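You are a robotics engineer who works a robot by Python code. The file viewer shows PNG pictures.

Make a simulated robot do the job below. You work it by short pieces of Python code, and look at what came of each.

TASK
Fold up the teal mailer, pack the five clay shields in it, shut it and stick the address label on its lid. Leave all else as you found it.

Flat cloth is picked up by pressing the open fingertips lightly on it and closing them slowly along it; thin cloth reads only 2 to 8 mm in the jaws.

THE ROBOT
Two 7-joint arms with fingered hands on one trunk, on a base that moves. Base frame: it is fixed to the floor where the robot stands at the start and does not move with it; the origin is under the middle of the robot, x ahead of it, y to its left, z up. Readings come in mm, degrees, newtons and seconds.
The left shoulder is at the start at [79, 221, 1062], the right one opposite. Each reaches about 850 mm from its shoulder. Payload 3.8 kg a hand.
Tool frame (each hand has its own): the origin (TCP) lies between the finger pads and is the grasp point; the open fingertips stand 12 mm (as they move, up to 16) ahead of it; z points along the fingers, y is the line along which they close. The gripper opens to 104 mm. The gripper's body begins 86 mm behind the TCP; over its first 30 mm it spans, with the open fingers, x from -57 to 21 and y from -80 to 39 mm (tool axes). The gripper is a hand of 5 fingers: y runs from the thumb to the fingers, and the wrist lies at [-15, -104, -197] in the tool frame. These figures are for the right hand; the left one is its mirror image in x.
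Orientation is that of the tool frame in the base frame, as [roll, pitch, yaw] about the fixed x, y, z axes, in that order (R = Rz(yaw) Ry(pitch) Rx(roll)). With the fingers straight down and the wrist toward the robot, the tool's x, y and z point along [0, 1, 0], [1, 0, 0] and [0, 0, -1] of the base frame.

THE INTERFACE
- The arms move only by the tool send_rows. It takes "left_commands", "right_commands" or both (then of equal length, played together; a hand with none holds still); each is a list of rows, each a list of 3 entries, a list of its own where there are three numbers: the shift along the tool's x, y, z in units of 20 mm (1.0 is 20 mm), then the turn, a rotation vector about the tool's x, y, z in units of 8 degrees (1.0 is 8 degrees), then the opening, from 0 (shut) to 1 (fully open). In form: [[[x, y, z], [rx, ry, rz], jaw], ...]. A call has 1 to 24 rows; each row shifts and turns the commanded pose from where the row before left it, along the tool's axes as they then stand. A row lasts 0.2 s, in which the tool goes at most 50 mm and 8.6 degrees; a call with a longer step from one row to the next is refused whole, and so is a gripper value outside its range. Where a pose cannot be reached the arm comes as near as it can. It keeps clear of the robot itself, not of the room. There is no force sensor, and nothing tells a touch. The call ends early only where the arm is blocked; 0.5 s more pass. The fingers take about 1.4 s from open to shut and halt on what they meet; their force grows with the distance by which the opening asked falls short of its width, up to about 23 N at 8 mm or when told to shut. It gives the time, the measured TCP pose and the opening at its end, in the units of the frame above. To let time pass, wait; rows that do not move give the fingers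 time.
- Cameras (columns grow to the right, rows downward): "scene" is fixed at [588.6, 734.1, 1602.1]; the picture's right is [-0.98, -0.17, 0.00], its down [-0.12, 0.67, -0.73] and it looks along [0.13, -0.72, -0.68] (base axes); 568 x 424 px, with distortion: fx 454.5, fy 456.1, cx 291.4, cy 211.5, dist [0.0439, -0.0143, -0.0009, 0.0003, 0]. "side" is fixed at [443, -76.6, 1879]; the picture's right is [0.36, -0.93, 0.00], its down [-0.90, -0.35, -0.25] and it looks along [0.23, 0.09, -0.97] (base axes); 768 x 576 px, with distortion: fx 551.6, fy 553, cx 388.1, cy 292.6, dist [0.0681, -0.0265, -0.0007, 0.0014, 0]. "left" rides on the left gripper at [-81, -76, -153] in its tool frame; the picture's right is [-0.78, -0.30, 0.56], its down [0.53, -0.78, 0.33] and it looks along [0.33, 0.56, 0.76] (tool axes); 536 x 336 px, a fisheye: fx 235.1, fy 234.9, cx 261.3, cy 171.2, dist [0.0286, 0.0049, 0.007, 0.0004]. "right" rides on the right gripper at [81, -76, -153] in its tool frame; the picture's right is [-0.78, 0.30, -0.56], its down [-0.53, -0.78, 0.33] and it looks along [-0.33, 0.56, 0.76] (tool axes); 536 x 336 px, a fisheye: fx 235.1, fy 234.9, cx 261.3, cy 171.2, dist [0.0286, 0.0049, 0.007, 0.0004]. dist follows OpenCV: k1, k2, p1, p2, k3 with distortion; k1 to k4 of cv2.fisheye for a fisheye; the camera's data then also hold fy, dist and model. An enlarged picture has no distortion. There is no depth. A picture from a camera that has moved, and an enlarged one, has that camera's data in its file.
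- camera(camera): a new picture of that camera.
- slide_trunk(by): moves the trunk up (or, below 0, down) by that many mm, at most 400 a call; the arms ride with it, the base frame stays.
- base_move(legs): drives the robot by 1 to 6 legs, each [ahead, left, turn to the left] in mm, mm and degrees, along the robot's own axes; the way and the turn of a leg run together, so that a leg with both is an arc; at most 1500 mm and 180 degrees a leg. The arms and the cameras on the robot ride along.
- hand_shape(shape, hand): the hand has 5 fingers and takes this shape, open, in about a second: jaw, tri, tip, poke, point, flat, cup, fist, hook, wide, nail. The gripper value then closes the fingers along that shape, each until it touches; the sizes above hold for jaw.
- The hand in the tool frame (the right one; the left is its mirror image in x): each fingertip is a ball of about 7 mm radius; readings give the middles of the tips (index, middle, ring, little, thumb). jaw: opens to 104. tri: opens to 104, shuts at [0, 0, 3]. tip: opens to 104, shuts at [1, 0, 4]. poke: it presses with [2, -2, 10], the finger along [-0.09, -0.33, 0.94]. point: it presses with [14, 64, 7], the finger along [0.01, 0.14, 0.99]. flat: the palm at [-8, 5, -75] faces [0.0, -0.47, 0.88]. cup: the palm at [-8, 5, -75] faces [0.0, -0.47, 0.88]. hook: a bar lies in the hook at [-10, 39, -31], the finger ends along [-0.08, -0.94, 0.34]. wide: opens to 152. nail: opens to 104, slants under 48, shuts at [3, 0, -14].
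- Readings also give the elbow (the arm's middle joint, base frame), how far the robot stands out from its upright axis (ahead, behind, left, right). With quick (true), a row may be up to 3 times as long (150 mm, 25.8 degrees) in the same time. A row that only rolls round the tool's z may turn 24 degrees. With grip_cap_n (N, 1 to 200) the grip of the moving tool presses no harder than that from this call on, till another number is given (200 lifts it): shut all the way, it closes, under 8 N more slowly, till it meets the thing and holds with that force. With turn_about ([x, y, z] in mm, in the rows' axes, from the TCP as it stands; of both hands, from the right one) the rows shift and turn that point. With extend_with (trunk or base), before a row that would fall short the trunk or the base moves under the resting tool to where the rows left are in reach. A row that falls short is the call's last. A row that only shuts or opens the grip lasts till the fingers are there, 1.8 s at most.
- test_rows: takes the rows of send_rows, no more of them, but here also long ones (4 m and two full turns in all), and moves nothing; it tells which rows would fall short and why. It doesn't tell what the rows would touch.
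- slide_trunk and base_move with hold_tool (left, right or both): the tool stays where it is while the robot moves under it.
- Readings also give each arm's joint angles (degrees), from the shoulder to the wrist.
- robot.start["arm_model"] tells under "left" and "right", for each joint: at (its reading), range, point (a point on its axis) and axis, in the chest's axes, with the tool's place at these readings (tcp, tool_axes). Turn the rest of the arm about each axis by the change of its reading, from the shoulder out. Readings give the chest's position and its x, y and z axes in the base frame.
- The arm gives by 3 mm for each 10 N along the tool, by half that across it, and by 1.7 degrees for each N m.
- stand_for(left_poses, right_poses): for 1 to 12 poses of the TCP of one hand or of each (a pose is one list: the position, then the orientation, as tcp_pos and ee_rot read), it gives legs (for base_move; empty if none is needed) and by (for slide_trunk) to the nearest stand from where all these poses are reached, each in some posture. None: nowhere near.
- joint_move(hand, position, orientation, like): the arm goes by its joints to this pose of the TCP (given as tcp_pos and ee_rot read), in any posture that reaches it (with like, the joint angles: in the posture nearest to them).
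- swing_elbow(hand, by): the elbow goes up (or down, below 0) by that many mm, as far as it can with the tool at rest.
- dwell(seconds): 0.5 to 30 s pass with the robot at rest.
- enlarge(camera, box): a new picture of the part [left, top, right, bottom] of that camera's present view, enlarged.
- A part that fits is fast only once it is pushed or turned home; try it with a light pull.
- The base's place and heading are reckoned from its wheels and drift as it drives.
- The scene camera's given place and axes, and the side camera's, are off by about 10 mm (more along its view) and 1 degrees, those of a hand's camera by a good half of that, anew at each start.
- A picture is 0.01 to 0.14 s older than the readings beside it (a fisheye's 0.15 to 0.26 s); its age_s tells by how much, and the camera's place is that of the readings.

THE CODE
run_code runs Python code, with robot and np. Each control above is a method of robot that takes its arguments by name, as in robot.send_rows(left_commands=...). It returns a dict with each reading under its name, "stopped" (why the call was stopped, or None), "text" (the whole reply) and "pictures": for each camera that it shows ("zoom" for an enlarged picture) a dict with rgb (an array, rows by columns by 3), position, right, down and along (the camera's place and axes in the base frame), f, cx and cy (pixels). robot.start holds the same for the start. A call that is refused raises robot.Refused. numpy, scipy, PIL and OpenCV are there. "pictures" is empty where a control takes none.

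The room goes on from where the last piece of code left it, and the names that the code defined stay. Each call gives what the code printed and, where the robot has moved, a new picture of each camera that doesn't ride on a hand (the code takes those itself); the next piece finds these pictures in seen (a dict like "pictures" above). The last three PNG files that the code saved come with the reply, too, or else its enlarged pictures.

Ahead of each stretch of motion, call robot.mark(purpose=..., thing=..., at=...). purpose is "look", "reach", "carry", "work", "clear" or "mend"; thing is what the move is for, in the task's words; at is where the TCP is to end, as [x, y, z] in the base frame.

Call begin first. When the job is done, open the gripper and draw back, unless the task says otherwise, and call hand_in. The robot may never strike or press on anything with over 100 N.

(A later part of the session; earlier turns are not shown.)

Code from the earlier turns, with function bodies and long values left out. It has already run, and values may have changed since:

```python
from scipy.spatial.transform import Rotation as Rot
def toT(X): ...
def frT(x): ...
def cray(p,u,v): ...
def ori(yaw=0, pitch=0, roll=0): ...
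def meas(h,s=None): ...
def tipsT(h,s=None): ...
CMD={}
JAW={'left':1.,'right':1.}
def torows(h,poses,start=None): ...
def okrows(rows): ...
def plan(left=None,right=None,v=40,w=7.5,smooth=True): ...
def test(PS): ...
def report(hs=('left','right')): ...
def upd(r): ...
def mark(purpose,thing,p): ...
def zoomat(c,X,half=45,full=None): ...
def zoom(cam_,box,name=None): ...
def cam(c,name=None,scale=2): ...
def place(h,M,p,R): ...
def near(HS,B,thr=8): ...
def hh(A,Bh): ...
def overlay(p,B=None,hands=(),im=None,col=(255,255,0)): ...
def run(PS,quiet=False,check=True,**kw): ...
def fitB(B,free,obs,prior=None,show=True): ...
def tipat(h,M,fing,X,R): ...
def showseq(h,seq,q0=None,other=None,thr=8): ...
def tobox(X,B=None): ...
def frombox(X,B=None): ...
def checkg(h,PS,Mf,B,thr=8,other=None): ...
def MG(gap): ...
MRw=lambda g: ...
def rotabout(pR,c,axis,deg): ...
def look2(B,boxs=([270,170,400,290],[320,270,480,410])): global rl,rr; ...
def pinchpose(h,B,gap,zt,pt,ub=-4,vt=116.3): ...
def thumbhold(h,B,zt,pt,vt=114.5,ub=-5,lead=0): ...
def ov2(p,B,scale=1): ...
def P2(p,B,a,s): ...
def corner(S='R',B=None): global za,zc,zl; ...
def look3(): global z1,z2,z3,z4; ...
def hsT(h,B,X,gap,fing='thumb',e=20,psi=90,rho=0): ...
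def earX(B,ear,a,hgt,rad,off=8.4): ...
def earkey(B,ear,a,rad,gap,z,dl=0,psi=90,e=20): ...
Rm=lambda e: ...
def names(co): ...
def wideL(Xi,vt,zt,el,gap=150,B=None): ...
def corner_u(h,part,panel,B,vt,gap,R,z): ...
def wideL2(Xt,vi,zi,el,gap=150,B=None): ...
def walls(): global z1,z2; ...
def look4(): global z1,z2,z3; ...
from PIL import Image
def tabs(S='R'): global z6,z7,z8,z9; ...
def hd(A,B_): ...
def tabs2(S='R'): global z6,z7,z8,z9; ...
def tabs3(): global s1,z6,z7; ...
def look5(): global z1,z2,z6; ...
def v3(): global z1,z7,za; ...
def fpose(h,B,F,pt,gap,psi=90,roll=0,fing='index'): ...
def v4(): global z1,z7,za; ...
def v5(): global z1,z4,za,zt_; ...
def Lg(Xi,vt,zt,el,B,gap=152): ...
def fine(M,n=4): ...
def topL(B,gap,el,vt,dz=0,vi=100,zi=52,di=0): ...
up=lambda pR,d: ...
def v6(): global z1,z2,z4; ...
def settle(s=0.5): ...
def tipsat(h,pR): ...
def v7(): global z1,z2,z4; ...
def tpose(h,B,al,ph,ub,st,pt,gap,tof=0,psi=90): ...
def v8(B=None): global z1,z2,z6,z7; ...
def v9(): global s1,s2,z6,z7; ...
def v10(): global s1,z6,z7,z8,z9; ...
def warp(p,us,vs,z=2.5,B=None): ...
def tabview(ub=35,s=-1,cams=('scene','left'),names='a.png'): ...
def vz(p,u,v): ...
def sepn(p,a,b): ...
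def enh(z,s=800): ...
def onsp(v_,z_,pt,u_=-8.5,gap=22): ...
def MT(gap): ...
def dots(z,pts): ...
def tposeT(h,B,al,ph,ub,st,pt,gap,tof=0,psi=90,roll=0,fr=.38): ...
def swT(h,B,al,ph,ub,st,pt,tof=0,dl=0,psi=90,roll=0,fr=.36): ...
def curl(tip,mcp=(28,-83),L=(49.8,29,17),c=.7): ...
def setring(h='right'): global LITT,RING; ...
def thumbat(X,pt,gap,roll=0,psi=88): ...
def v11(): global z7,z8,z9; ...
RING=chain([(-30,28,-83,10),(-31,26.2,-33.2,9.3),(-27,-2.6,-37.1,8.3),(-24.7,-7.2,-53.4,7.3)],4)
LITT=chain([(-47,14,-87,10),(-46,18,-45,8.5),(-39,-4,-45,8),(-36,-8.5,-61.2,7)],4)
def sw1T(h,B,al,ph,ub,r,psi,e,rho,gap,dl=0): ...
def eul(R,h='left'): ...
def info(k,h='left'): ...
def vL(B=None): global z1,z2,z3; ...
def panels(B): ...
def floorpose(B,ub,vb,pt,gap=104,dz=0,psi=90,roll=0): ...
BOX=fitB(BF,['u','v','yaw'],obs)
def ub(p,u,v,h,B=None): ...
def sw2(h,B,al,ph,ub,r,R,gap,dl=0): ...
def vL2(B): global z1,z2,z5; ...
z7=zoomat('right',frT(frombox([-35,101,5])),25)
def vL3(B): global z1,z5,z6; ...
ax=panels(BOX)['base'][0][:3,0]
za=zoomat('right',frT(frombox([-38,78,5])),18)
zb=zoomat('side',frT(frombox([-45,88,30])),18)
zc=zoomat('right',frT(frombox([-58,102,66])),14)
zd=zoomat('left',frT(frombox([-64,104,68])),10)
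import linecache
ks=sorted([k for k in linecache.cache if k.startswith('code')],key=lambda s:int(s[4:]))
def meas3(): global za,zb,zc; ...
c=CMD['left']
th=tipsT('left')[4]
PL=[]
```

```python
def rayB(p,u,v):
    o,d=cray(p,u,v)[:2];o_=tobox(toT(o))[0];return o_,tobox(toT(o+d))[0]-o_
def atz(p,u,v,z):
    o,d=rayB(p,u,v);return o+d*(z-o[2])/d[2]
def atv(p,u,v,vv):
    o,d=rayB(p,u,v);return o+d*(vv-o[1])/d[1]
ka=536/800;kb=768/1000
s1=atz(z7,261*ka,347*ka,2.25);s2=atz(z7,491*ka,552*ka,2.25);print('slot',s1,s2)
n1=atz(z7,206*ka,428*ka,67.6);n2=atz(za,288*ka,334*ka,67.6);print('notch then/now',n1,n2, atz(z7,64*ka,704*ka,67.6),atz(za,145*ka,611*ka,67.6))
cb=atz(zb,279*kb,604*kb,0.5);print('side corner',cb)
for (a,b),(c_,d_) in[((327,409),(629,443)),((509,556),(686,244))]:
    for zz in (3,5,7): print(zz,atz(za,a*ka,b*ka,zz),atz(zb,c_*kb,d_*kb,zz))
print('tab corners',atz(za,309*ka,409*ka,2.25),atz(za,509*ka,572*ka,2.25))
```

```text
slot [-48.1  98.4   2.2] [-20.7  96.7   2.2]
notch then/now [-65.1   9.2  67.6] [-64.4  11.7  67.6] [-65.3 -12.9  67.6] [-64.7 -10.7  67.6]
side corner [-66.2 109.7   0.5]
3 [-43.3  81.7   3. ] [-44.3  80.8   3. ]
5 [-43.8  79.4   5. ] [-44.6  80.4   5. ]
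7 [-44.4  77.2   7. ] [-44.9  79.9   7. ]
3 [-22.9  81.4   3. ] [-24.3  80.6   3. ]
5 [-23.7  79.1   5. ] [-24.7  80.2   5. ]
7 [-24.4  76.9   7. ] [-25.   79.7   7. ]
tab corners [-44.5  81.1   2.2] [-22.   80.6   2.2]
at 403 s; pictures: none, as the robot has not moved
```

```python
for g in (104,86,60):
    M=MT(g);print(g,'index',np.round(M['index'][::2]).tolist());print('   thumb',np.round(M['thumb'][::3]).tolist())
setring('left');HL=place('left',fine(MT(18),2),*meas('left'))
print('left idx',np.round(np.c_[tobox(HL['index'][::4,:3]),HL['index'][::4,3]]).tolist());print('left mid',np.round(np.c_[tobox(HL['middle'][::4,:3]),HL['middle'][::4,3]]).tolist())
print(robot.start['arm_model']['left'][6]['range'] if isinstance(robot.start['arm_model']['left'],list) else {k:v for k,v in robot.start['arm_model']['left'].items() if k in('range',)})
```

```text
104 index [[12.0, 26.0, -82.0, 10.0], [12.0, 31.0, -75.0, 10.0], [11.0, 36.0, -67.0, 10.0], [11.0, 41.0, -60.0, 10.0], [11.0, 46.0, -52.0, 10.0], [11.0, 51.0, -45.0, 10.0], [10.0, 53.0, -41.0, 10.0], [10.0, 55.0, -30.0, 9.0], [9.0, 57.0, -19.0, 9.0], [9.0, 58.0, -14.0, 8.0], [9.0, 59.0, -2.0, 8.0]]
   thumb [[4.0, -22.0, -92.0, 15.0], [3.0, -27.0, -80.0, 14.0], [3.0, -33.0, -67.0, 13.0], [2.0, -38.0, -55.0, 12.0], [2.0, -41.0, -46.0, 11.0], [1.0, -46.0, -32.0, 10.0], [1.0, -51.0, -19.0, 10.0], [0.0, -55.0, -8.0, 8.0]]
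86 index [[12.0, 26.0, -82.0, 10.0], [12.0, 31.0, -74.0, 10.0], [11.0, 36.0, -66.0, 10.0], [11.0, 40.0, -59.0, 10.0], [11.0, 45.0, -51.0, 10.0], [11.0, 50.0, -43.0, 10.0], [10.0, 52.0, -39.0, 10.0], [10.0, 53.0, -28.0, 9.0], [9.0, 53.0, -18.0, 9.0], [9.0, 53.0, -13.0, 8.0], [9.0, 51.0, -2.0, 8.0]]
   thumb [[4.0, -22.0, -92.0, 15.0], [3.0, -27.0, -79.0, 14.0], [3.0, -32.0, -67.0, 13.0], [2.0, -38.0, -54.0, 12.0], [2.0, -40.0, -45.0, 11.0], [1.0, -43.0, -31.0, 10.0], [1.0, -47.0, -17.0, 10.0], [0.0, -49.0, -8.0, 8.0]]
60 index [[12.0, 26.0, -82.0, 10.0], [12.0, 30.0, -74.0, 10.0], [11.0, 35.0, -65.0, 10.0], [11.0, 39.0, -57.0, 10.0], [11.0, 43.0, -48.0, 10.0], [11.0, 47.0, -40.0, 10.0], [10.0, 49.0, -36.0, 10.0], [10.0, 48.0, -26.0, 9.0], [9.0, 46.0, -16.0, 9.0], [9.0, 45.0, -11.0, 8.0], [9.0, 40.0, -1.0, 8.0]]
   thumb [[4.0, -22.0, -92.0, 15.0], [3.0, -27.0, -79.0, 14.0], [3.0, -32.0, -66.0, 13.0], [2.0, -37.0, -53.0, 12.0], [2.0, -38.0, -43.0, 11.0], [1.0, -39.0, -29.0, 10.0], [1.0, -41.0, -15.0, 10.0], [0.0, -39.0, -3.0, 8.0]]
left idx [[-37.0, 122.0, 127.0, 10.0], [-36.0, 116.0, 121.0, 10.0], [-34.0, 110.0, 115.0, 10.0], [-33.0, 104.0, 108.0, 10.0], [-31.0, 98.0, 102.0, 10.0], [-30.0, 92.0, 96.0, 10.0], [-28.0, 86.0, 90.0, 10.0], [-27.0, 86.0, 85.0, 9.0], [-25.0, 86.0, 75.0, 9.0], [-23.0, 85.0, 65.0, 8.0], [-22.0, 87.0, 59.0, 8.0], [-20.0, 90.0, 49.0, 7.0]]
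left mid [[-16.0, 122.0, 133.0, 10.0], [-15.0, 115.0, 128.0, 10.0], [-14.0, 109.0, 122.0, 10.0], [-13.0, 102.0, 117.0, 10.0], [-12.0, 95.0, 111.0, 10.0], [-10.0, 89.0, 105.0, 10.0], [-9.0, 82.0, 100.0, 10.0], [-9.0, 79.0, 97.0, 10.0], [-7.0, 80.0, 87.0, 9.0], [-6.0, 81.0, 78.0, 9.0], [-5.0, 82.0, 68.0, 8.0], [-4.0, 85.0, 63.0, 8.0], [-2.0, 91.0, 51.0, 7.0]]
{'range': [[-66.0, 170.0], [-23.0, 147.0], [-147.0, 147.0], [2.0, 144.0], [-164.0, 164.0], [-115.0, 115.0], [-172.0, 172.0]]}
at 403 s; pictures: none, as the robot has not moved
```

```python
setring('right');RR,LR_=RING.copy(),LITT.copy();setring('left');RL,LL_=RING.copy(),LITT.copy()
def MTh(h,g):
    M=MT(g);M['ring'],M['little']=(RR,LR_) if h=='right' else (RL,LL_);return M
BOX.update(u=-62.6,v=35.0,yaw=1.2)
Bj=dict(BOX,outL=89.5,spL=108,inL=52.5,efL=92,ebL=90);Bf=dict(BOX,outL=90,spL=72,inL=108,efL=90,ebL=90)
pl,Rl=meas('left');tl=tipsT('left');cP=(tl[0]+tl[1])/2;ay=panels(BOX)['base'][0][:3,1]
def pushpose(B,ub,zt,pt,psi,roll,gap=104):
    M=fine(MTh('right',gap),2);R=ori(B['yaw']+psi,pt,roll)
    p,R=tipat('right',M,'index',frombox([ub,70,zt],B),R)
    T_,poly=panels(B)['inL'];n=T_[:3,2]
    for it in range(4):
        HS=place('right',M,p,R);A=np.vstack([HS['index'],HS['middle']]);A=A[A[:,2]<70];d=(-(A[:,:3]-T_[:3,3])@n-1.25-A[:,3])
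        p=p+ay*d.min()/abs(n@ay)
    return p,R,M,B,gap,A[d.argmin(),2]
for unroll in (0,10):
  for nm,B,gl in(('now',Bj,18),('end',Bf,6)):
    kl=rotabout((pl,Rl),cP,ay,unroll);HL=place('left',fine(MTh('left',gl),2),*kl)
    for ub,zt,pt,psi,roll in[(-55,17,3,90,0),(-55,20,5,97,0),(-52,20,5,90,-4),(-55,20,5,105,0)]:
        k=pushpose(B,ub,zt,pt,psi,roll);HS=place('right',k[2],k[0],k[1])
        print(unroll,nm,(ub,zt,pt,psi,roll),'tcp',np.round(tobox(k[0])[0]),'cz',round(k[5]),'thumb',np.round(tobox(HS['thumb'][-1,:3])[0]),'hands',round(float(hh(HS,HL)),1),{a:b for a,b in near(HS,B,3).items() if 'inL' not in a and 'table' not in a})
    print('   left',near(HL,B,5),np.round(kl[1][:,2],2))
```

```text
0 now (-55, 17, 3, 90, 0) tcp [-46.  16.  17.] cz 17 thumb [-46. -44.  12.] hands -1.8 {'index/front': -0.1, 'thumb/base': 2.8}
0 now (-55, 20, 5, 97, 0) tcp [-39.  17.  18.] cz 20 thumb [-32. -43.  11.] hands -2.0 {'index/front': 1.3, 'thumb/base': 1.6}
0 now (-52, 20, 5, 90, -4) tcp [-43.  17.  19.] cz 20 thumb [-43. -42.  12.] hands -2.1 {'index/front': -0.4, 'thumb/base': 2.3}
0 now (-55, 20, 5, 105, 0) tcp [-31.  17.  18.] cz 20 thumb [-16. -41.  11.] hands -1.7 {'thumb/base': 1.6, 'wrist/tuck': 2.1, 'index/front': 2.7}
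   left {'index/inL': -2.9, 'middle/inL': -2.4, 'thumb/outL': 3.2, 'middle/efL': 4.7} [ 0.2 -0.5 -0.9]
0 end (-55, 17, 3, 90, 0) tcp [-46.  30.  17.] cz 37 thumb [-46. -29.  12.] hands -5.6 {'index/front': -0.1, 'middle/spL': 2.6, 'thumb/base': 2.8}
0 end (-55, 20, 5, 97, 0) tcp [-39.  31.  18.] cz 40 thumb [-32. -29.  11.] hands -6.5 {'index/front': 1.3, 'thumb/base': 1.6, 'middle/spL': 2.1}
0 end (-52, 20, 5, 90, -4) tcp [-43.  31.  19.] cz 41 thumb [-43. -28.  12.] hands -5.8 {'index/front': -0.4, 'middle/spL': 1.9, 'thumb/base': 2.3}
0 end (-55, 20, 5, 105, 0) tcp [-31.  31.  18.] cz 40 thumb [-16. -27.  11.] hands -7.0 {'wrist/tuck': -0.2, 'thumb/base': 1.6, 'middle/spL': 2.0, 'index/front': 2.7}
   left {'middle/inL': -2.0, 'thumb/outL': -1.8, 'index/inL': -1.4, 'thumb/efL': 0.7, 'middle/efL': 1.8, 'index/efL': 1.8, 'middle/ebL': 2.4, 'index/spL': 3.0, 'middle/outL': 3.7, 'thumb/inL': 3.9, 'index/outL': 4.3} [ 0.2 -0.5 -0.9]
10 now (-55, 17, 3, 90, 0) tcp [-46.  16.  17.] cz 17 thumb [-46. -44.  12.] hands 0.9 {'index/front': -0.1, 'thumb/base': 2.8}
10 now (-55, 20, 5, 97, 0) tcp [-39.  17.  18.] cz 20 thumb [-32. -43.  11.] hands 1.1 {'index/front': 1.3, 'thumb/base': 1.6}
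10 now (-52, 20, 5, 90, -4) tcp [-43.  17.  19.] cz 20 thumb [-43. -42.  12.] hands 1.2 {'index/front': -0.4, 'thumb/base': 2.3}
10 now (-55, 20, 5, 105, 0) tcp [-31.  17.  18.] cz 20 thumb [-16. -41.  11.] hands 1.5 {'thumb/base': 1.6, 'wrist/tuck': 2.1, 'index/front': 2.7}
   left {'middle/inL': -3.0, 'index/inL': -2.4, 'thumb/outL': 3.2, 'wrist/oven': 3.8, 'ring/outL': 4.6, 'ring/spL': 4.6, 'middle/efL': 4.7} [ 0.  -0.5 -0.9]
10 end (-55, 17, 3, 90, 0) tcp [-46.  30.  17.] cz 37 thumb [-46. -29.  12.] hands -1.7 {'index/front': -0.1, 'middle/spL': 2.6, 'thumb/base': 2.8}
10 end (-55, 20, 5, 97, 0) tcp [-39.  31.  18.] cz 40 thumb [-32. -29.  11.] hands -2.2 {'index/front': 1.3, 'thumb/base': 1.6, 'middle/spL': 2.1}
10 end (-52, 20, 5, 90, -4) tcp [-43.  31.  19.] cz 41 thumb [-43. -28.  12.] hands -1.5 {'index/front': -0.4, 'middle/spL': 1.9, 'thumb/base': 2.3}
10 end (-55, 20, 5, 105, 0) tcp [-31.  31.  18.] cz 40 thumb [-16. -27.  11.] hands -2.5 {'wrist/tuck': -0.2, 'thumb/base': 1.6, 'middle/spL': 2.0, 'index/front': 2.7}
   left {'middle/inL': -2.0, 'thumb/outL': -1.8, 'index/inL': -1.4, 'thumb/efL': 0.7, 'middle/efL': 1.6, 'index/efL': 1.8, 'middle/ebL': 2.7, 'index/spL': 3.0, 'middle/outL': 3.7, 'ring/spL': 3.8, 'wrist/oven': 3.8, 'ring/inL': 3.8, 'thumb/inL': 3.9, 'index/outL': 4.3, 'ring/outL': 4.6} [ 0.  -0.5 -0.9]
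at 403 s; pictures: none, as the robot has not moved
```

```python
def pushR(gap,vt=-18,ut=-8,pt=4.,dz=0,B=None):
    B=B or BOX;M=fine(MG(min(gap,103.9)),2);R=ori(B['yaw']+90,pt,0)
    p,R=tipat('right',M,'thumb',frombox([ut,vt,9.8+dz],B),R);return p,R,M
def leftF(vb,zb,pt,gap,roll=4,ub=-8,B=None):
    B=B or BOX;M=fine(MTh('left',gap),2);R=ori(B['yaw']-90,pt,roll)
    p,R=tipat('left',M,'index',frombox([ub-9,vb,zb],B),R);return p,R,M
def wallang(HSs):
    for th in np.arange(70,-3,-1.):
        sp=108 if th>20 else 108-36*(np.cos(np.radians(th))-np.cos(np.radians(20)))/(1-np.cos(np.radians(20)))
        B=dict(BOX,outL=90,spL=sp,inL=180-th-sp);T_,poly=panels(B)['inL']
        ok=True
        for A in HSs:
            Y=(A[:,:3]-T_[:3,3])@T_[:3,:3];m=(Y[:,1]>182.5)&(Y[:,1]<247.5+A[:,3]*.5)
            if m.any() and (-Y[m,2]-1.25-A[m,3]).min()<0: ok=False
        if ok: return th
    return -3
print(np.round(tobox(tipsT('left')),1))
rowsP=[(44,(88,53,28,22,9)),(50,(89,62,26,24,8)),(60,(92,73,23,24,6)),(70,(96,83,19,24,4)),(80,(101,87,15,22,3)),(90,(103,87,15,22,2)),(104,(103,87,15,22,2))]
for g,l in rowsP:
    r=pushR(g);k=leftF(*l);HR=place('right',r[2],r[0],r[1]);HL=place('left',k[2],k[0],k[1])
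    fr_=np.vstack([HR[f] for f in('index','middle','ring','little')]);fl_=np.vstack([HL[f] for f in('index','middle')])
    print(g,l,'hands',round(float(hh(HR,HL)),1),'theta by right',wallang([fr_]),'by left',wallang([fl_]),'tips',np.round(tobox(HR['middle'][-1,:3])[0]),{a:b for a,b in near(HR,Bf,6).items() if 'L' not in a[-1] and 'table' not in a},{a:b for a,b in near(HL,Bf,8).items() if a[-3:] not in('inL','efL','ebL')})
showseq('right',[pushR(44)+(Bf,),pushR(104,pt=8)+(Bf,)],thr=-5);showseq('left',[leftF(103,87,15,22,2)+(Bf,)],thr=25);
```

```text
[[-19.3  89.2  48.9]
 [ -1.7  89.9  51.7]
 [  3.8 141.2 103.8]
 [ 15.8 146.6 110.1]
 [ -9.8 114.5  40.6]]
44 (88, 53, 28, 22, 9) hands 4.8 theta by right 41.0 by left 18.0 tips [ 3. 41. 12.] {'thumb/base': 0.3, 'middle/base': 3.2, 'index/base': 3.4} {'thumb/outL': 4.7}
50 (89, 62, 26, 24, 8) hands 5.5 theta by right 37.0 by left 30.0 tips [ 3. 47. 13.] {'thumb/base': 0.3, 'middle/base': 3.6, 'index/base': 3.8} {'middle/spL': 6.8, 'index/spL': 6.8}
60 (92, 73, 23, 24, 6) hands 7.3 theta by right 31.0 by left 70.0 tips [ 3. 57. 13.] {'thumb/base': 0.3, 'middle/base': 4.2, 'index/base': 4.4} {'index/spL': 2.1, 'middle/spL': 2.6}
70 (96, 83, 19, 24, 4) hands 10.3 theta by right 22.0 by left 70.0 tips [ 3. 67. 14.] {'thumb/base': 0.3, 'middle/base': 4.8, 'index/base': 5.1} {'index/spL': 4.9, 'middle/spL': 5.9}
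80 (101, 87, 15, 22, 3) hands 10.7 theta by right 11.0 by left 70.0 tips [ 3. 77. 15.] {'thumb/base': 0.3, 'middle/base': 5.4, 'index/base': 5.7} {'index/spL': 7.4}
90 (103, 87, 15, 22, 2) hands 7.3 theta by right -3 by left 70.0 tips [ 3. 87. 15.] {'thumb/base': 0.3, 'middle/base': 6.0} {'index/spL': 7.4, 'middle/spL': 7.9}
104 (103, 87, 15, 22, 2) hands 0.8 theta by right -3 by left 70.0 tips [  3. 101.  16.] {'thumb/base': 0.3} {'index/spL': 7.4, 'middle/spL': 7.9}
[-71.  47.  14.] [ 58.  17. -59.  66.  85. -66. -60.] e 0 d 552 oth None {}
[-71.  76.  20.] [ 58.  15. -58.  64.  87. -64. -61.] e 0 d 557 oth None {'middle/inL': -8.4, 'ring/inL': -6.5, 'index/inL': -6.0, 'middle/spL': -5.5, 'middle/ebL': -5.2}
[-74. 156.  86.] [ 48.  37. -38.  80.  98. -76. -70.] e 0 d 515 oth None {'index/spL': 7.4, 'index/inL': 7.4, 'middle/inL': 7.9, 'middle/spL': 7.9, 'index/outL': 9.9, 'middle/outL': 10.4, 'index/efL': 18.5, 'little/wingL': 19.6, 'palm/wingL': 19.7, 'thumb/outL': 23.9, 'thumb/spL': 23.9}
at 403 s; pictures: none, as the robot has not moved
```

```python
for g in (100,115,130,150):
    M=MRw(g/152);print(g,'mid',np.round(M['middle'][[0,5,7,9,-1]]).tolist(),'thumb',np.round(M['thumb'][-1],1),'ring',np.round(M['ring'][-1],1),'idx',np.round(M['index'][-1],1),'lit',np.round(M['little'][-1],1))
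def pushW(gap,vt=-50,ut=-6,pt=3.,dz=0,B=None):
    B=B or BOX;M=fine(MRw(gap/152),2);R=ori(B['yaw']+90,pt,0)
    p,R=tipat('right',M,'thumb',frombox([ut,vt,9.8+dz],B),R);return p,R,M
kl0=(*meas('left'),fine(MTh('left',18),2))
for g,l in [(96,None),(106,None),(110,(89,62,26,24,8)),(114,(92,73,23,24,6)),(120,(96,83,19,24,4)),(128,(101,87,15,22,3)),(136,(103,87,15,22,2))]:
    r=pushW(g);k=leftF(*l) if l else kl0;HR=place('right',r[2],r[0],r[1]);HL=place('left',k[2],k[0],k[1])
    fr_=np.vstack([HR[f] for f in('index','middle','ring','little')])
    print(g,l,'tcp',np.round(tobox(r[0])[0]),'hands',round(float(hh(HR,HL)),1),'theta by right',wallang([fr_]),'tips',np.round(tobox(HR['middle'][-1,:3])[0]),{a:b for a,b in near(HR,Bf,9).items() if 'L' not in a[-1] and 'table' not in a})
```

```text
100 mid [[-10.0, 28.0, -84.0, 10.0], [-10.0, 43.0, -67.0, 10.0], [-11.0, 48.0, -60.0, 10.0], [-11.0, 54.0, -54.0, 10.0], [-11.0, 57.0, 4.0, 7.0]] thumb [  0.  -58.    2.    7.5] ring [-28.   58.    0.    7.3] idx [ 6.  57.   3.5  7.3] lit [-43.   55.2 -18.7   7. ]
115 mid [[-10.0, 28.0, -84.0, 10.0], [-10.0, 39.0, -72.0, 10.0], [-10.0, 44.0, -67.0, 10.0], [-11.0, 49.0, -62.0, 10.0], [-11.0, 64.0, 2.0, 7.0]] thumb [ -0.1 -65.6  -0.    7.5] ring [-28.   65.3  -2.    7.3] idx [ 6.  64.5  1.2  7.3] lit [-43.4  61.1 -20.8   7. ]
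130 mid [[-10.0, 28.0, -84.0, 10.0], [-10.0, 40.0, -73.0, 10.0], [-10.0, 45.0, -68.0, 10.0], [-11.0, 50.0, -64.0, 10.0], [-11.0, 72.0, -3.0, 7.0]] thumb [ -0.2 -73.2  -4.7   7.5] ring [-28.1  72.4  -6.7   7.3] idx [ 6.1 72.  -4.   7.3] lit [-43.9  66.6 -25.1   7. ]
150 mid [[-10.0, 28.0, -84.0, 10.0], [-10.0, 41.0, -75.0, 10.0], [-10.0, 46.0, -71.0, 10.0], [-11.0, 52.0, -67.0, 10.0], [-12.0, 82.0, -12.0, 7.0]] thumb [ -0.3 -83.3 -13.    7.5] ring [-28.2  82.  -15.    7.3] idx [  6.2  82.  -13.2   7.3] lit [-44.6  74.  -32.6   7. ]
96 None tcp [-6.  6. 15.] hands 1.8 theta by right 30.0 tips [ 5. 61. 14.] {'thumb/base': 0.3, 'middle/base': 4.4, 'index/base': 4.8, 'ring/base': 8.4}
106 None tcp [-6. 11. 15.] hands -2.9 theta by right 22.0 tips [ 5. 71. 14.] {'thumb/base': 0.3, 'middle/base': 4.8, 'index/base': 5.4, 'ring/base': 8.9}
110 (89, 62, 26, 24, 8) tcp [-6. 13. 14.] hands -2.2 theta by right 18.0 tips [ 5. 75. 14.] {'thumb/base': 0.3, 'middle/base': 5.1, 'index/base': 5.6}
114 (92, 73, 23, 24, 6) tcp [-6. 15. 13.] hands 3.4 theta by right 14.0 tips [ 5. 79. 15.] {'thumb/base': 0.3, 'middle/base': 5.4, 'index/base': 6.0}
120 (96, 83, 19, 24, 4) tcp [-6. 18. 12.] hands 10.2 theta by right 8.0 tips [ 5. 85. 15.] {'thumb/base': 0.3, 'middle/base': 5.8, 'index/base': 6.5}
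128 (101, 87, 15, 22, 3) tcp [-6. 22. 10.] hands 13.4 theta by right -1.0 tips [ 5. 93. 16.] {'thumb/base': 0.3, 'middle/base': 6.3, 'index/base': 7.2}
136 (103, 87, 15, 22, 2) tcp [-6. 26.  7.] hands 11.9 theta by right -3 tips [  5. 101.  16.] {'thumb/base': 0.3, 'middle/base': 6.9, 'index/base': 7.9, 'wrist/tuck': 8.9}
at 403 s; pictures: none, as the robot has not moved
```

```python
c=CMD['right'];cl=CMD['left']
up_=frombox([-6,-36,76]);Ru=ori(BOX['yaw']+90,2,0)
PS=plan(right=[(c[0]+[0,0,14],c[1],30/104,10),(up_,Ru,96/104,22)],left=[(cl[0]+[0,0.5,-2.3],cl[1],0.,1.)])
setring('right');checkg('right',PS,lambda j:fine(MT(j*104),2),Bj,other=place('left',MTh('left',18),*meas('left')))
HR=place('right',fine(MRw(1.),2),up_,Ru);print(near(HR,Bj,15),hd(HR,place('left',MTh('left',18),*meas('left'))))
r=pushW(90,pt=4);r2=pushW(90,pt=7,dz=-10)
PS3=None
mark('mend','teal mailer left inner wall',r[0])
run(PS,quiet=True)
upd(robot.hand_shape(shape='wide',hand='right'));JAW['right']=1
PS3=plan(right=[(up_+[0,8,-6],Ru,118/152,12),(r[0]+[0,-6,32],r[1],90/152,20),(r[0]+[0,0,4],r[1],90/152,16),(r2[0],r2[1],90/152,6)],w=3)
for p,R,j in PS3['right']: print(np.round(tobox(p)[0]),round(j*152),end='; ')
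checkg('right',PS3,lambda j:fine(MRw(j),2),Bj,other=place('left',MTh('left',18),*meas('left')));test(PS3);report()
```

```text
right 7 rows {'middle/base': (0.2, 0), 'index/base': (0.3, 0), 'thumb/base': (0.5, 0), 'thumb/inR': (1.9, 6), 'thumb/spR': (1.9, 6), 'middle/table': (2.2, 0), 'index/table': (2.3, 0), 'thumb/table': (2.5, 0), 'thumb/outR': (7.8, 6), 'other': (34.5, 4)}
{'thumb/outR': 13.1, 'thumb/spR': 13.1, 'little/lid': 14.1, 'palm/lid': 14.1} 16.0063399733593
[ -6. -35.  75.] 139; [ -6. -28.  70.] 119; [ -6. -13.  59.] 102; [-6. -2. 43.] 90; [-6.  2. 26.] 90; [-6.  3. 16.] 90; [-6.  3. 10.] 90; [-6.  2.  8.] 90; right 8 rows {'thumb/base': (-7.9, 6), 'thumb/table': (-7.7, 7), 'thumb/spR': (-2.0, 1), 'thumb/inR': (-2.0, 1), 'other': (0.2, 4), 'middle/base': (1.4, 7), 'index/base': (1.9, 7), 'middle/table': (3.4, 7), 'thumb/outR': (3.6, 0), 'index/table': (3.9, 7), 'ring/base': (5.5, 7), 'ring/table': (7.5, 7)}
right 8 rows: every row is in reach
right fingertips at the last pose, as now bent (base frame): [[610.0, 194.0, 832.0], [627.0, 196.0, 830.0], [646.0, 192.0, 828.0], [663.0, 189.0, 847.0], [637.0, 50.0, 804.0]]
left tcp [-74.4 136.5  44.1] err [ 2.1 -3.5  0.5] rot err [-0.4  0.3 -0.1] gap 19.0 q [ 30.  17.  -7.  77.  84. -85. -88.] elbow [-417.  332.  142.]
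   tips [[-83.6, 116.6, 49.0], [-65.7, 118.8, 51.8], [-60.8, 173.5, 103.4], [-48.7, 177.9, 107.8], [-74.8, 142.1, 40.8]]
right tcp [-69.3   4.4  75.3] err [-1.5  5.6 -0.7] rot err [ 0.7  0.  -0.1] gap 148.0 q [ 59.  23. -52.  76.  84. -75. -55.] elbow [-325. -291.  236.]
   tips [[-76.5, 85.0, 92.8], [-59.2, 85.2, 91.9], [-41.7, 76.6, 89.7], [-24.4, 74.2, 108.6], [-68.4, -62.5, 76.1]]
at 406 s; pictures: scene, side
```

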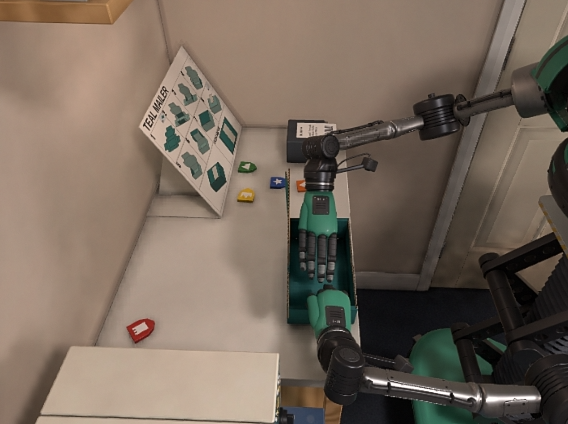

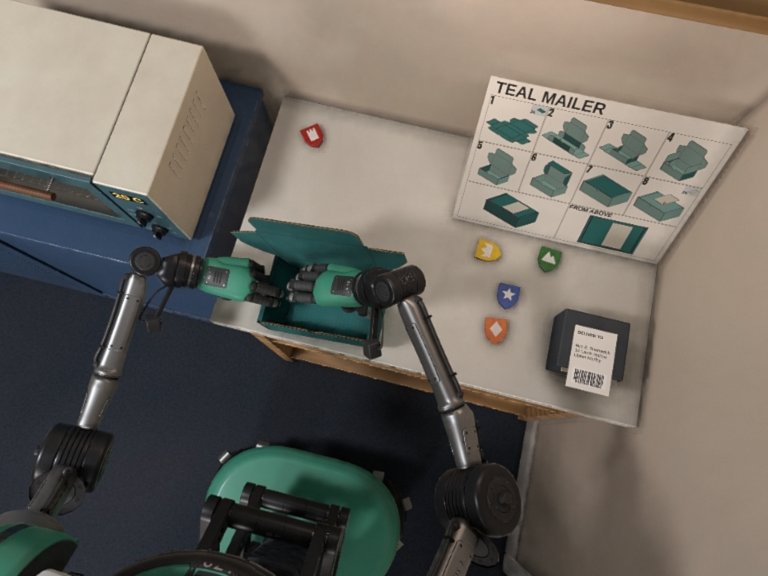

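```python
z1=zoom('side',[225,200,425,350]);Image.fromarray(overlay(z1,Bj)).resize((1152,864),Image.LANCZOS).save('a.png')
z3=cam('left');Image.fromarray(overlay(z3,Bj)).resize((1072,672),Image.LANCZOS).save('b.png')
z4=cam('right');Image.fromarray(z4['rgb']).resize((1072,672),Image.LANCZOS).save('c.png')
```

```text
at 406 s; pictures: a.png, b.png, c.png
```

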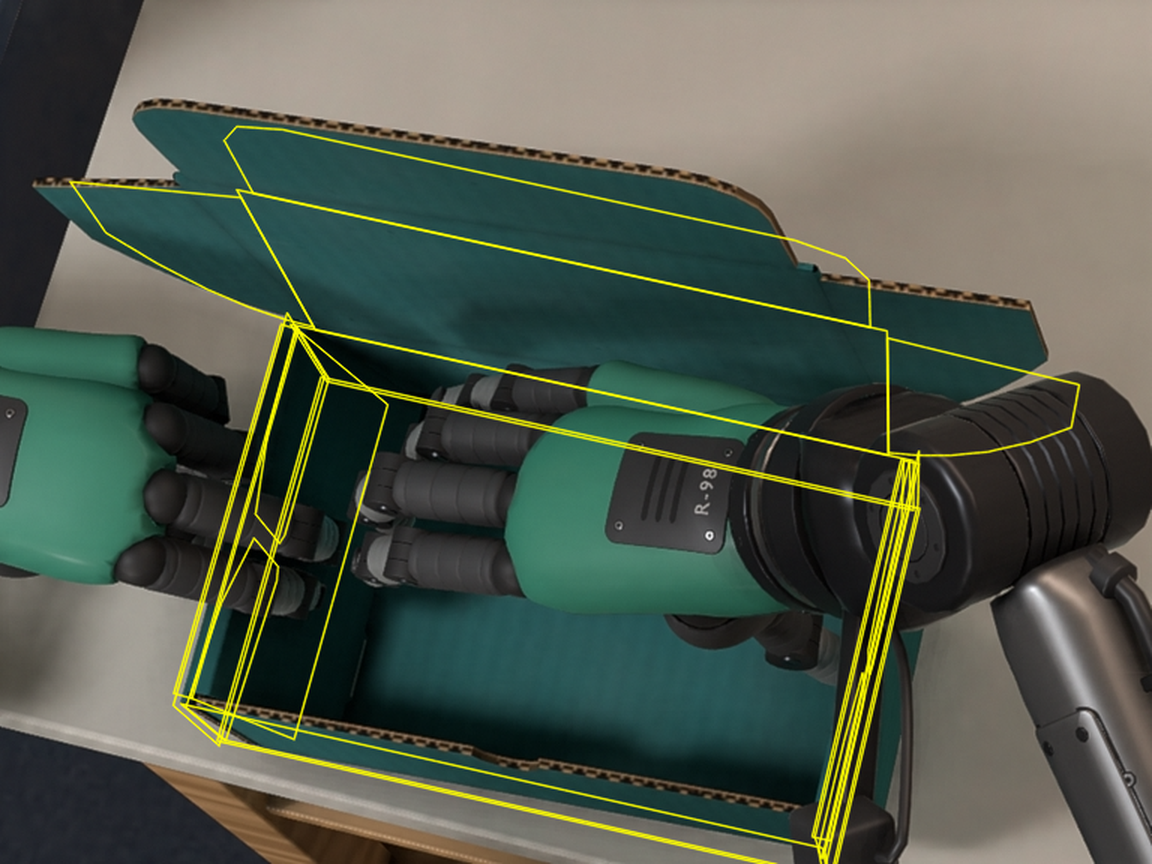

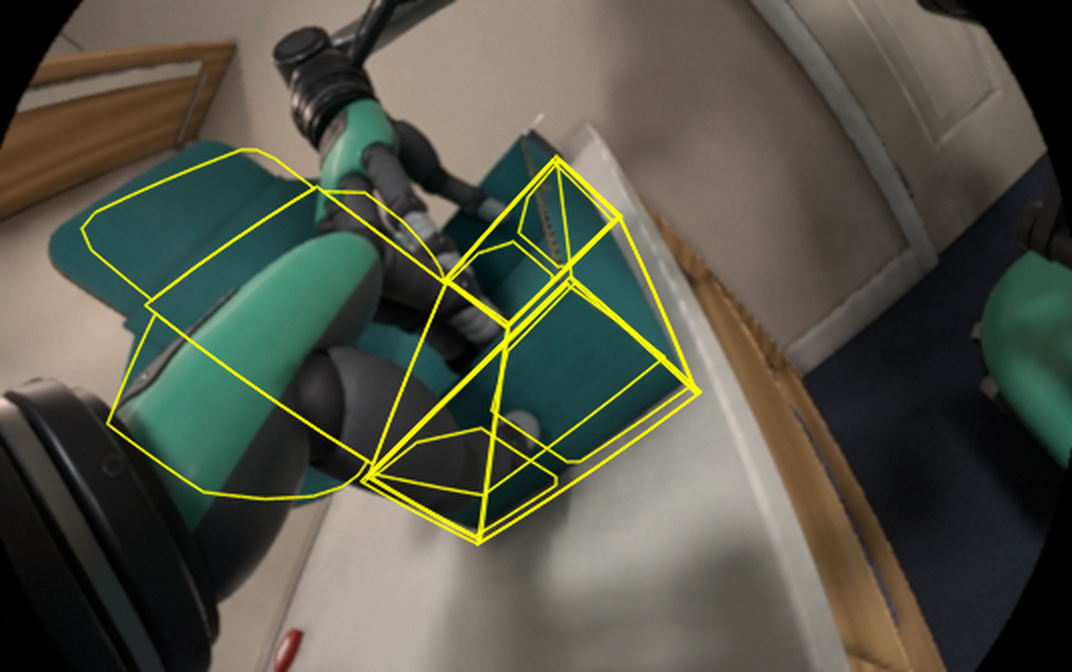

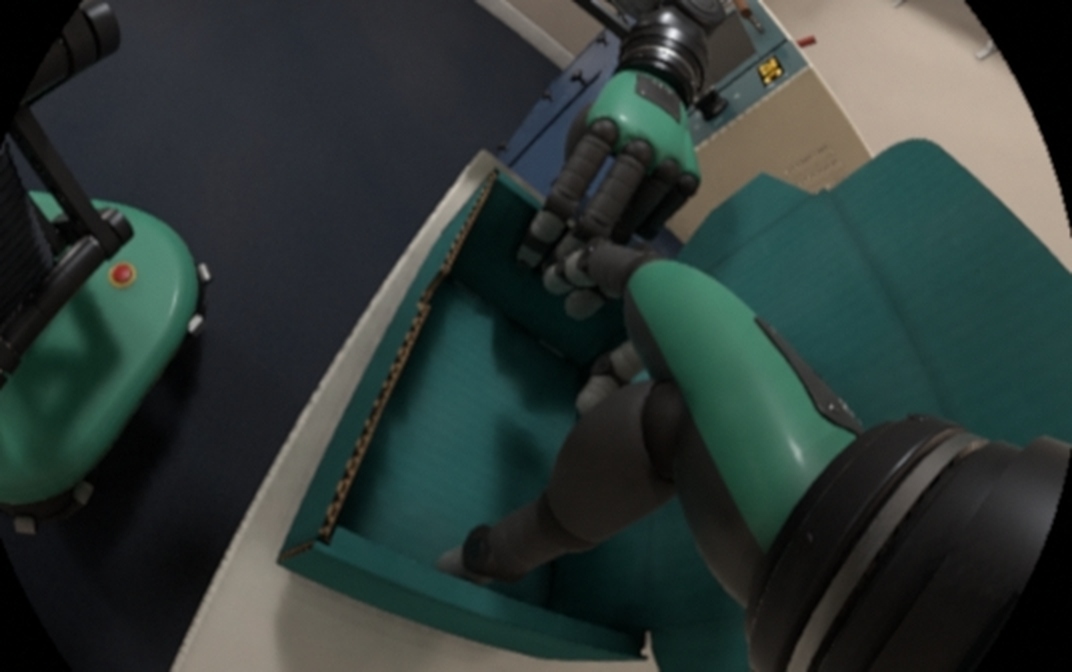

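```python
r=pushW(86,vt=-55,pt=4);r2=pushW(86,vt=-55,pt=7,dz=-10)
PS3=plan(right=[(up_+[0,12,-2],Ru,104/152,6),(r[0]+[0,-6,34],r[1],86/152,16),(r[0]+[0,0,4],r[1],86/152,10),(r2[0],r2[1],86/152,6)],w=3)
for p,R,j in PS3['right']: print(np.round(tobox(p)[0]),round(j*152),end='; ')
checkg('right',PS3,lambda j:fine(MRw(j),2),Bj,other=place('left',MTh('left',18),*kl0[:2]))
mark('mend','teal mailer floor',r2[0])
run(PS3,grip_cap_n=200);settle();report()
z1=zoom('side',[225,200,425,350]);Image.fromarray(overlay(z1,Bj)).resize((1152,864),Image.LANCZOS).save('a.png')
z3=cam('left');Image.fromarray(overlay(z3,Bj)).resize((1072,672),Image.LANCZOS).save('b.png')
z4=zoomat('right',frT(frombox([-10,85,35])),60);enh(z4,800).save('c.png')
```

```text
[ -6. -33.  76.] 139; [ -6. -28.  75.] 118; [ -6. -22.  72.] 101; [ -6. -13.  56.] 91; [-6. -9. 43.] 86; [-6. -6. 33.] 86; [-6. -5. 24.] 86; [-6. -4. 16.] 86; [-6. -4. 10.] 86; [-6. -5.  8.] 86; right 10 rows {'thumb/table': (-7.7, 9), 'thumb/base': (-7.5, 9), 'thumb/spR': (-0.7, 1), 'thumb/inR': (-0.7, 1), 'middle/base': (1.0, 9), 'index/base': (1.4, 9), 'middle/table': (3.0, 9), 'index/table': (3.4, 9), 'thumb/outR': (4.0, 0), 'ring/base': (5.1, 9), 'ring/table': (7.1, 9), 'other': (11.0, 6)}
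right tcp [-67.6  34.7  18.2] err [ 0.9  4.4 10. ] rot err [-1.  -0.1 -0.3] gap 100.5 q [ 55.  18. -52.  67.  83. -69. -62.] elbow [-330. -262.  209.]
   tips [[-74.1, 84.3, 19.4], [-57.6, 84.0, 20.1], [-41.3, 85.5, 23.7], [-27.0, 83.9, 38.8], [-68.0, -17.3, 11.6]]
left tcp [-74.5 141.1  44.7] err [2.  1.  1.1] rot err [0.2 0.3 0.1] gap 18.7 q [ 30.  18.  -7.  77.  84. -85. -88.] elbow [-420.  329.  144.]
   tips [[-82.5, 122.2, 49.2], [-64.2, 123.8, 51.0], [-61.1, 177.5, 104.4], [-49.0, 181.9, 108.9], [-73.5, 148.1, 41.0]]
right tcp [-68.   34.3  18.5] err [ 0.5  4.1 10.3] rot err [-1.3 -0.1 -0.4] gap 83.3 q [ 55.  18. -52.  67.  83. -69. -62.] elbow [-330. -262.  209.]
   tips [[-74.4, 84.0, 19.4], [-57.9, 83.6, 20.1], [-41.6, 85.1, 23.8], [-27.3, 83.6, 38.8], [-66.5, -15.4, 10.1]]
at 409 s; pictures: scene, side, a.png, b.png, c.png
```

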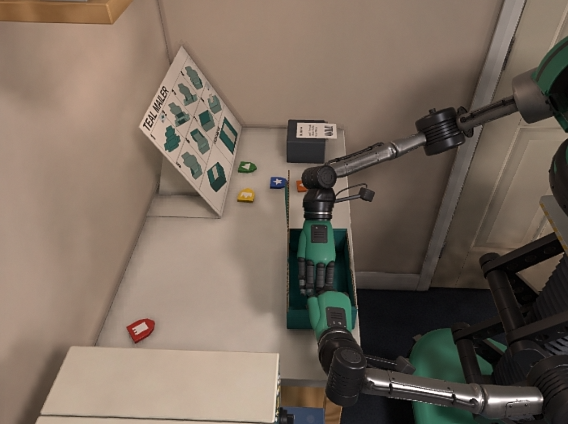

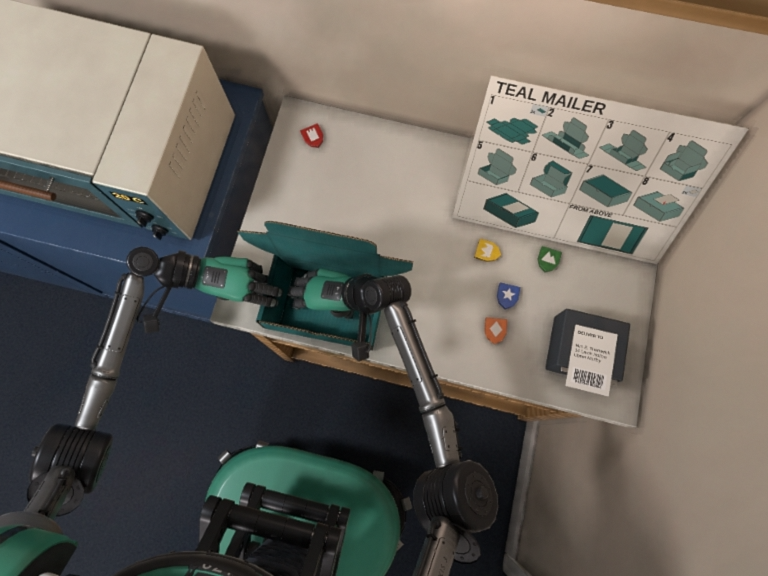

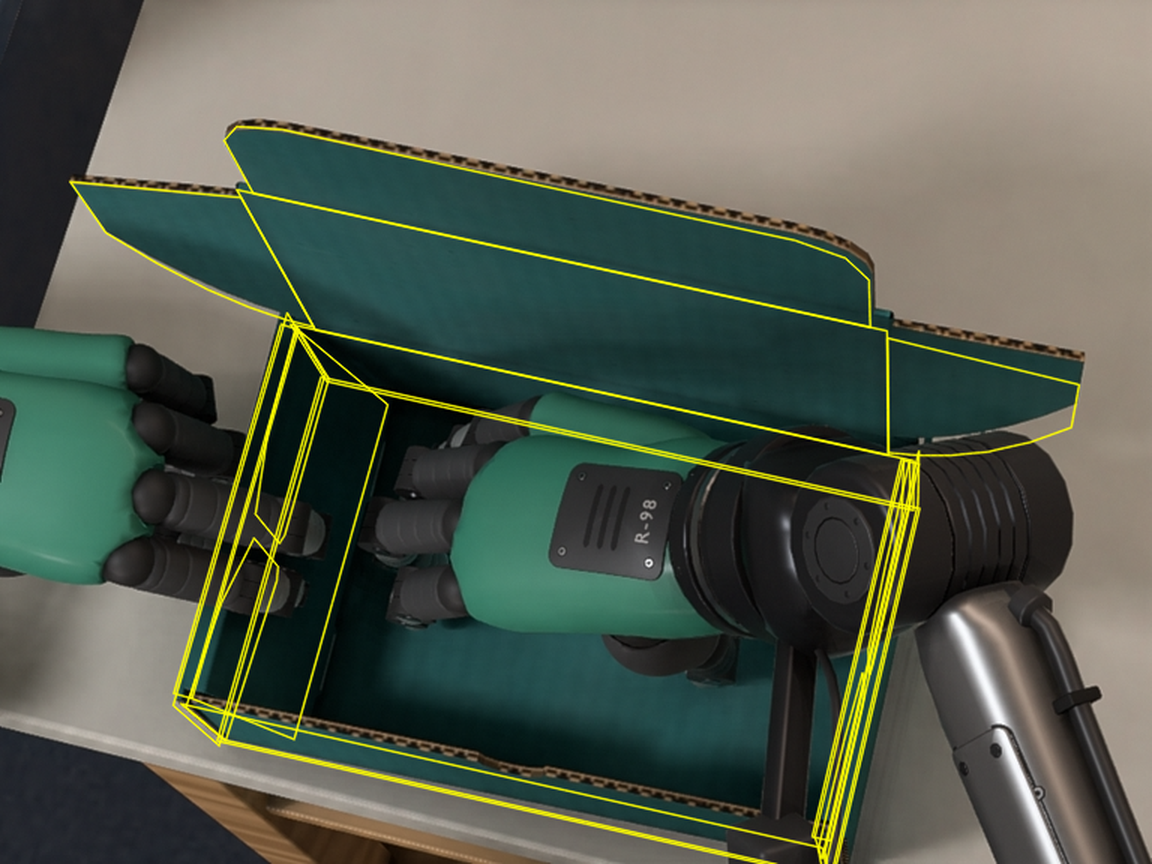

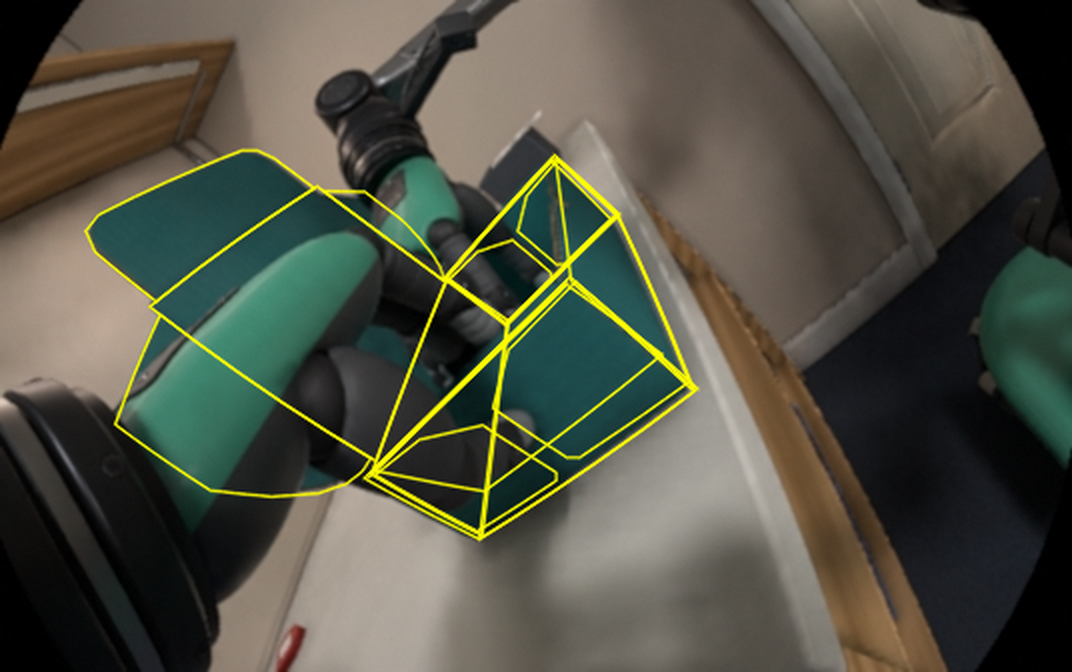

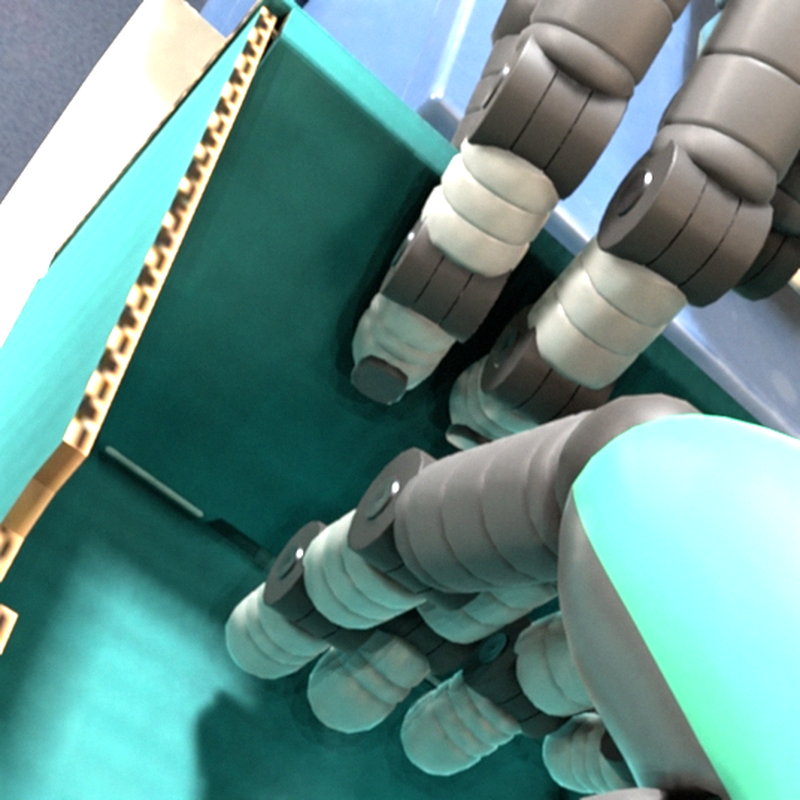

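```python
k=768/1152
obs=[(z1,'lid',263.5,97.5,238*k,186*k),(z1,'lid',263.5,-97.5,890*k,312*k),(z1,'front',-133.2,106,187*k,699*k),(z1,'outL',68,176.5,282*k,316*k,-1),(z1,'base',-68,108,224*k,737*k,-1),(z1,'front',-133.2,-11.5,545*k,772*k)]
Bx=fitB(dict(Bj),['u','v','yaw'],obs);BOX.update({k_:Bx[k_] for k_ in('u','v','yaw')});BOX['v']+=0.8
Bj=dict(BOX,outL=89.5,spL=108,inL=52.5,efL=92,ebL=90);Bf=dict(BOX,outL=90,spL=72,inL=108,efL=90,ebL=90)
ax=panels(BOX)['base'][0][:3,0];ay=panels(BOX)['base'][0][:3,1]
print(np.round(tobox(tipsT('right')),1),np.round(tobox(tipsT('left')),1))
c=CMD['right'];thc=c[0]+c[1]@MRw(86/152)['thumb'][-1,:3]
def rrow(g,dp,dv=0,dz=0):
    R=Rot.from_rotvec(np.radians(dp)*ax).as_matrix()@Rot.from_euler('z',1.2*min(1,-dp/3),degrees=True).as_matrix()@c[1]
    return thc+ay*dv+[0,0,dz]-R@MRw(g/152)['thumb'][-1,:3],R,g/152
errR=meas('right')[0]-c[0]
LR=[((88,54,28,24,9),(90,-1,0)),((89,63,26,26,8),(94,-2,0)),((91,74,23,26,6),(100,-3,0)),((95,84,19,24,4),(107,-3,0)),((100,88,16,22,3),(112,-3,0))]
PL=[];PR=[]
for l,(g,dp,dv) in LR:
    k_=leftF(*l);PL.append((k_[0]+[-1,-1,-1.5],k_[1],l[3]/104));PR.append(rrow(g,dp,dv))
    HR=place('right',fine(MRw(g/152),2),PR[-1][0]+errR,Rot.from_rotvec(np.radians(-1.3)*ax).as_matrix()@PR[-1][1]);HL=place('left',k_[2],k_[0],k_[1])
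    print(g,l,'hands',round(float(hh(HR,HL)),1),'theta',wallang([np.vstack([HR[f] for f in('index','middle','ring','little')])]),wallang([np.vstack([HL[f] for f in('index','middle')])]),np.round(tobox(np.array([HR[f][-1,:3] for f in('index','middle','ring')]))).tolist())
PS4={'left':PL,'right':PR};print([okrows(torows(h,PS4[h])) for h in PS4]);test(PS4)
```

```text
{'u': -58.9, 'v': 34.1, 'yaw': 2.1} res [ 0.1 -1.9  0.2 -0.4  0.1  0.8  0.  -3.5 -0.   1.3 -0.6  1. ]
[[-13.7  49.6  19.4]
 [  2.8  48.7  20.1]
 [ 19.1  49.6  23.8]
 [ 33.4  47.5  38.8]
 [ -9.4 -50.   10.1]] [[-20.3  88.1  49.2]
 [ -2.   89.1  51. ]
 [  3.1 142.6 104.4]
 [ 15.4 146.5 108.9]
 [-10.3 113.7  41. ]]
90 (88, 54, 28, 24, 9) hands 3.7 theta 37.0 20.0 [[-15.0, 54.0, 18.0], [2.0, 54.0, 18.0], [19.0, 54.0, 22.0]]
94 (89, 63, 26, 26, 8) hands 6.0 theta 33.0 33.0 [[-16.0, 58.0, 17.0], [1.0, 58.0, 17.0], [18.0, 59.0, 21.0]]
100 (91, 74, 23, 26, 6) hands 9.7 theta 28.0 70.0 [[-16.0, 64.0, 15.0], [1.0, 64.0, 15.0], [18.0, 65.0, 19.0]]
107 (95, 84, 19, 24, 4) hands 14.9 theta 22.0 70.0 [[-17.0, 71.0, 16.0], [1.0, 71.0, 15.0], [18.0, 72.0, 19.0]]
112 (100, 88, 16, 22, 3) hands 18.8 theta 17.0 70.0 [[-17.0, 76.0, 16.0], [1.0, 76.0, 16.0], [17.0, 77.0, 20.0]]
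[True, True]
left 5 rows: every row is in reach
left fingertips at the last pose, as now bent (base frame): [[605.0, 211.0, 888.0], [623.0, 215.0, 889.0], [628.0, 257.0, 950.0], [639.0, 262.0, 954.0], [610.0, 240.0, 885.0]]
right 5 rows: every row is in reach
right fingertips at the last pose, as now bent (base frame): [[611.0, 171.0, 804.0], [628.0, 174.0, 804.0], [644.0, 178.0, 808.0], [659.0, 179.0, 824.0], [634.0, 73.0, 799.0]]
at 409 s; pictures: scene, side
```

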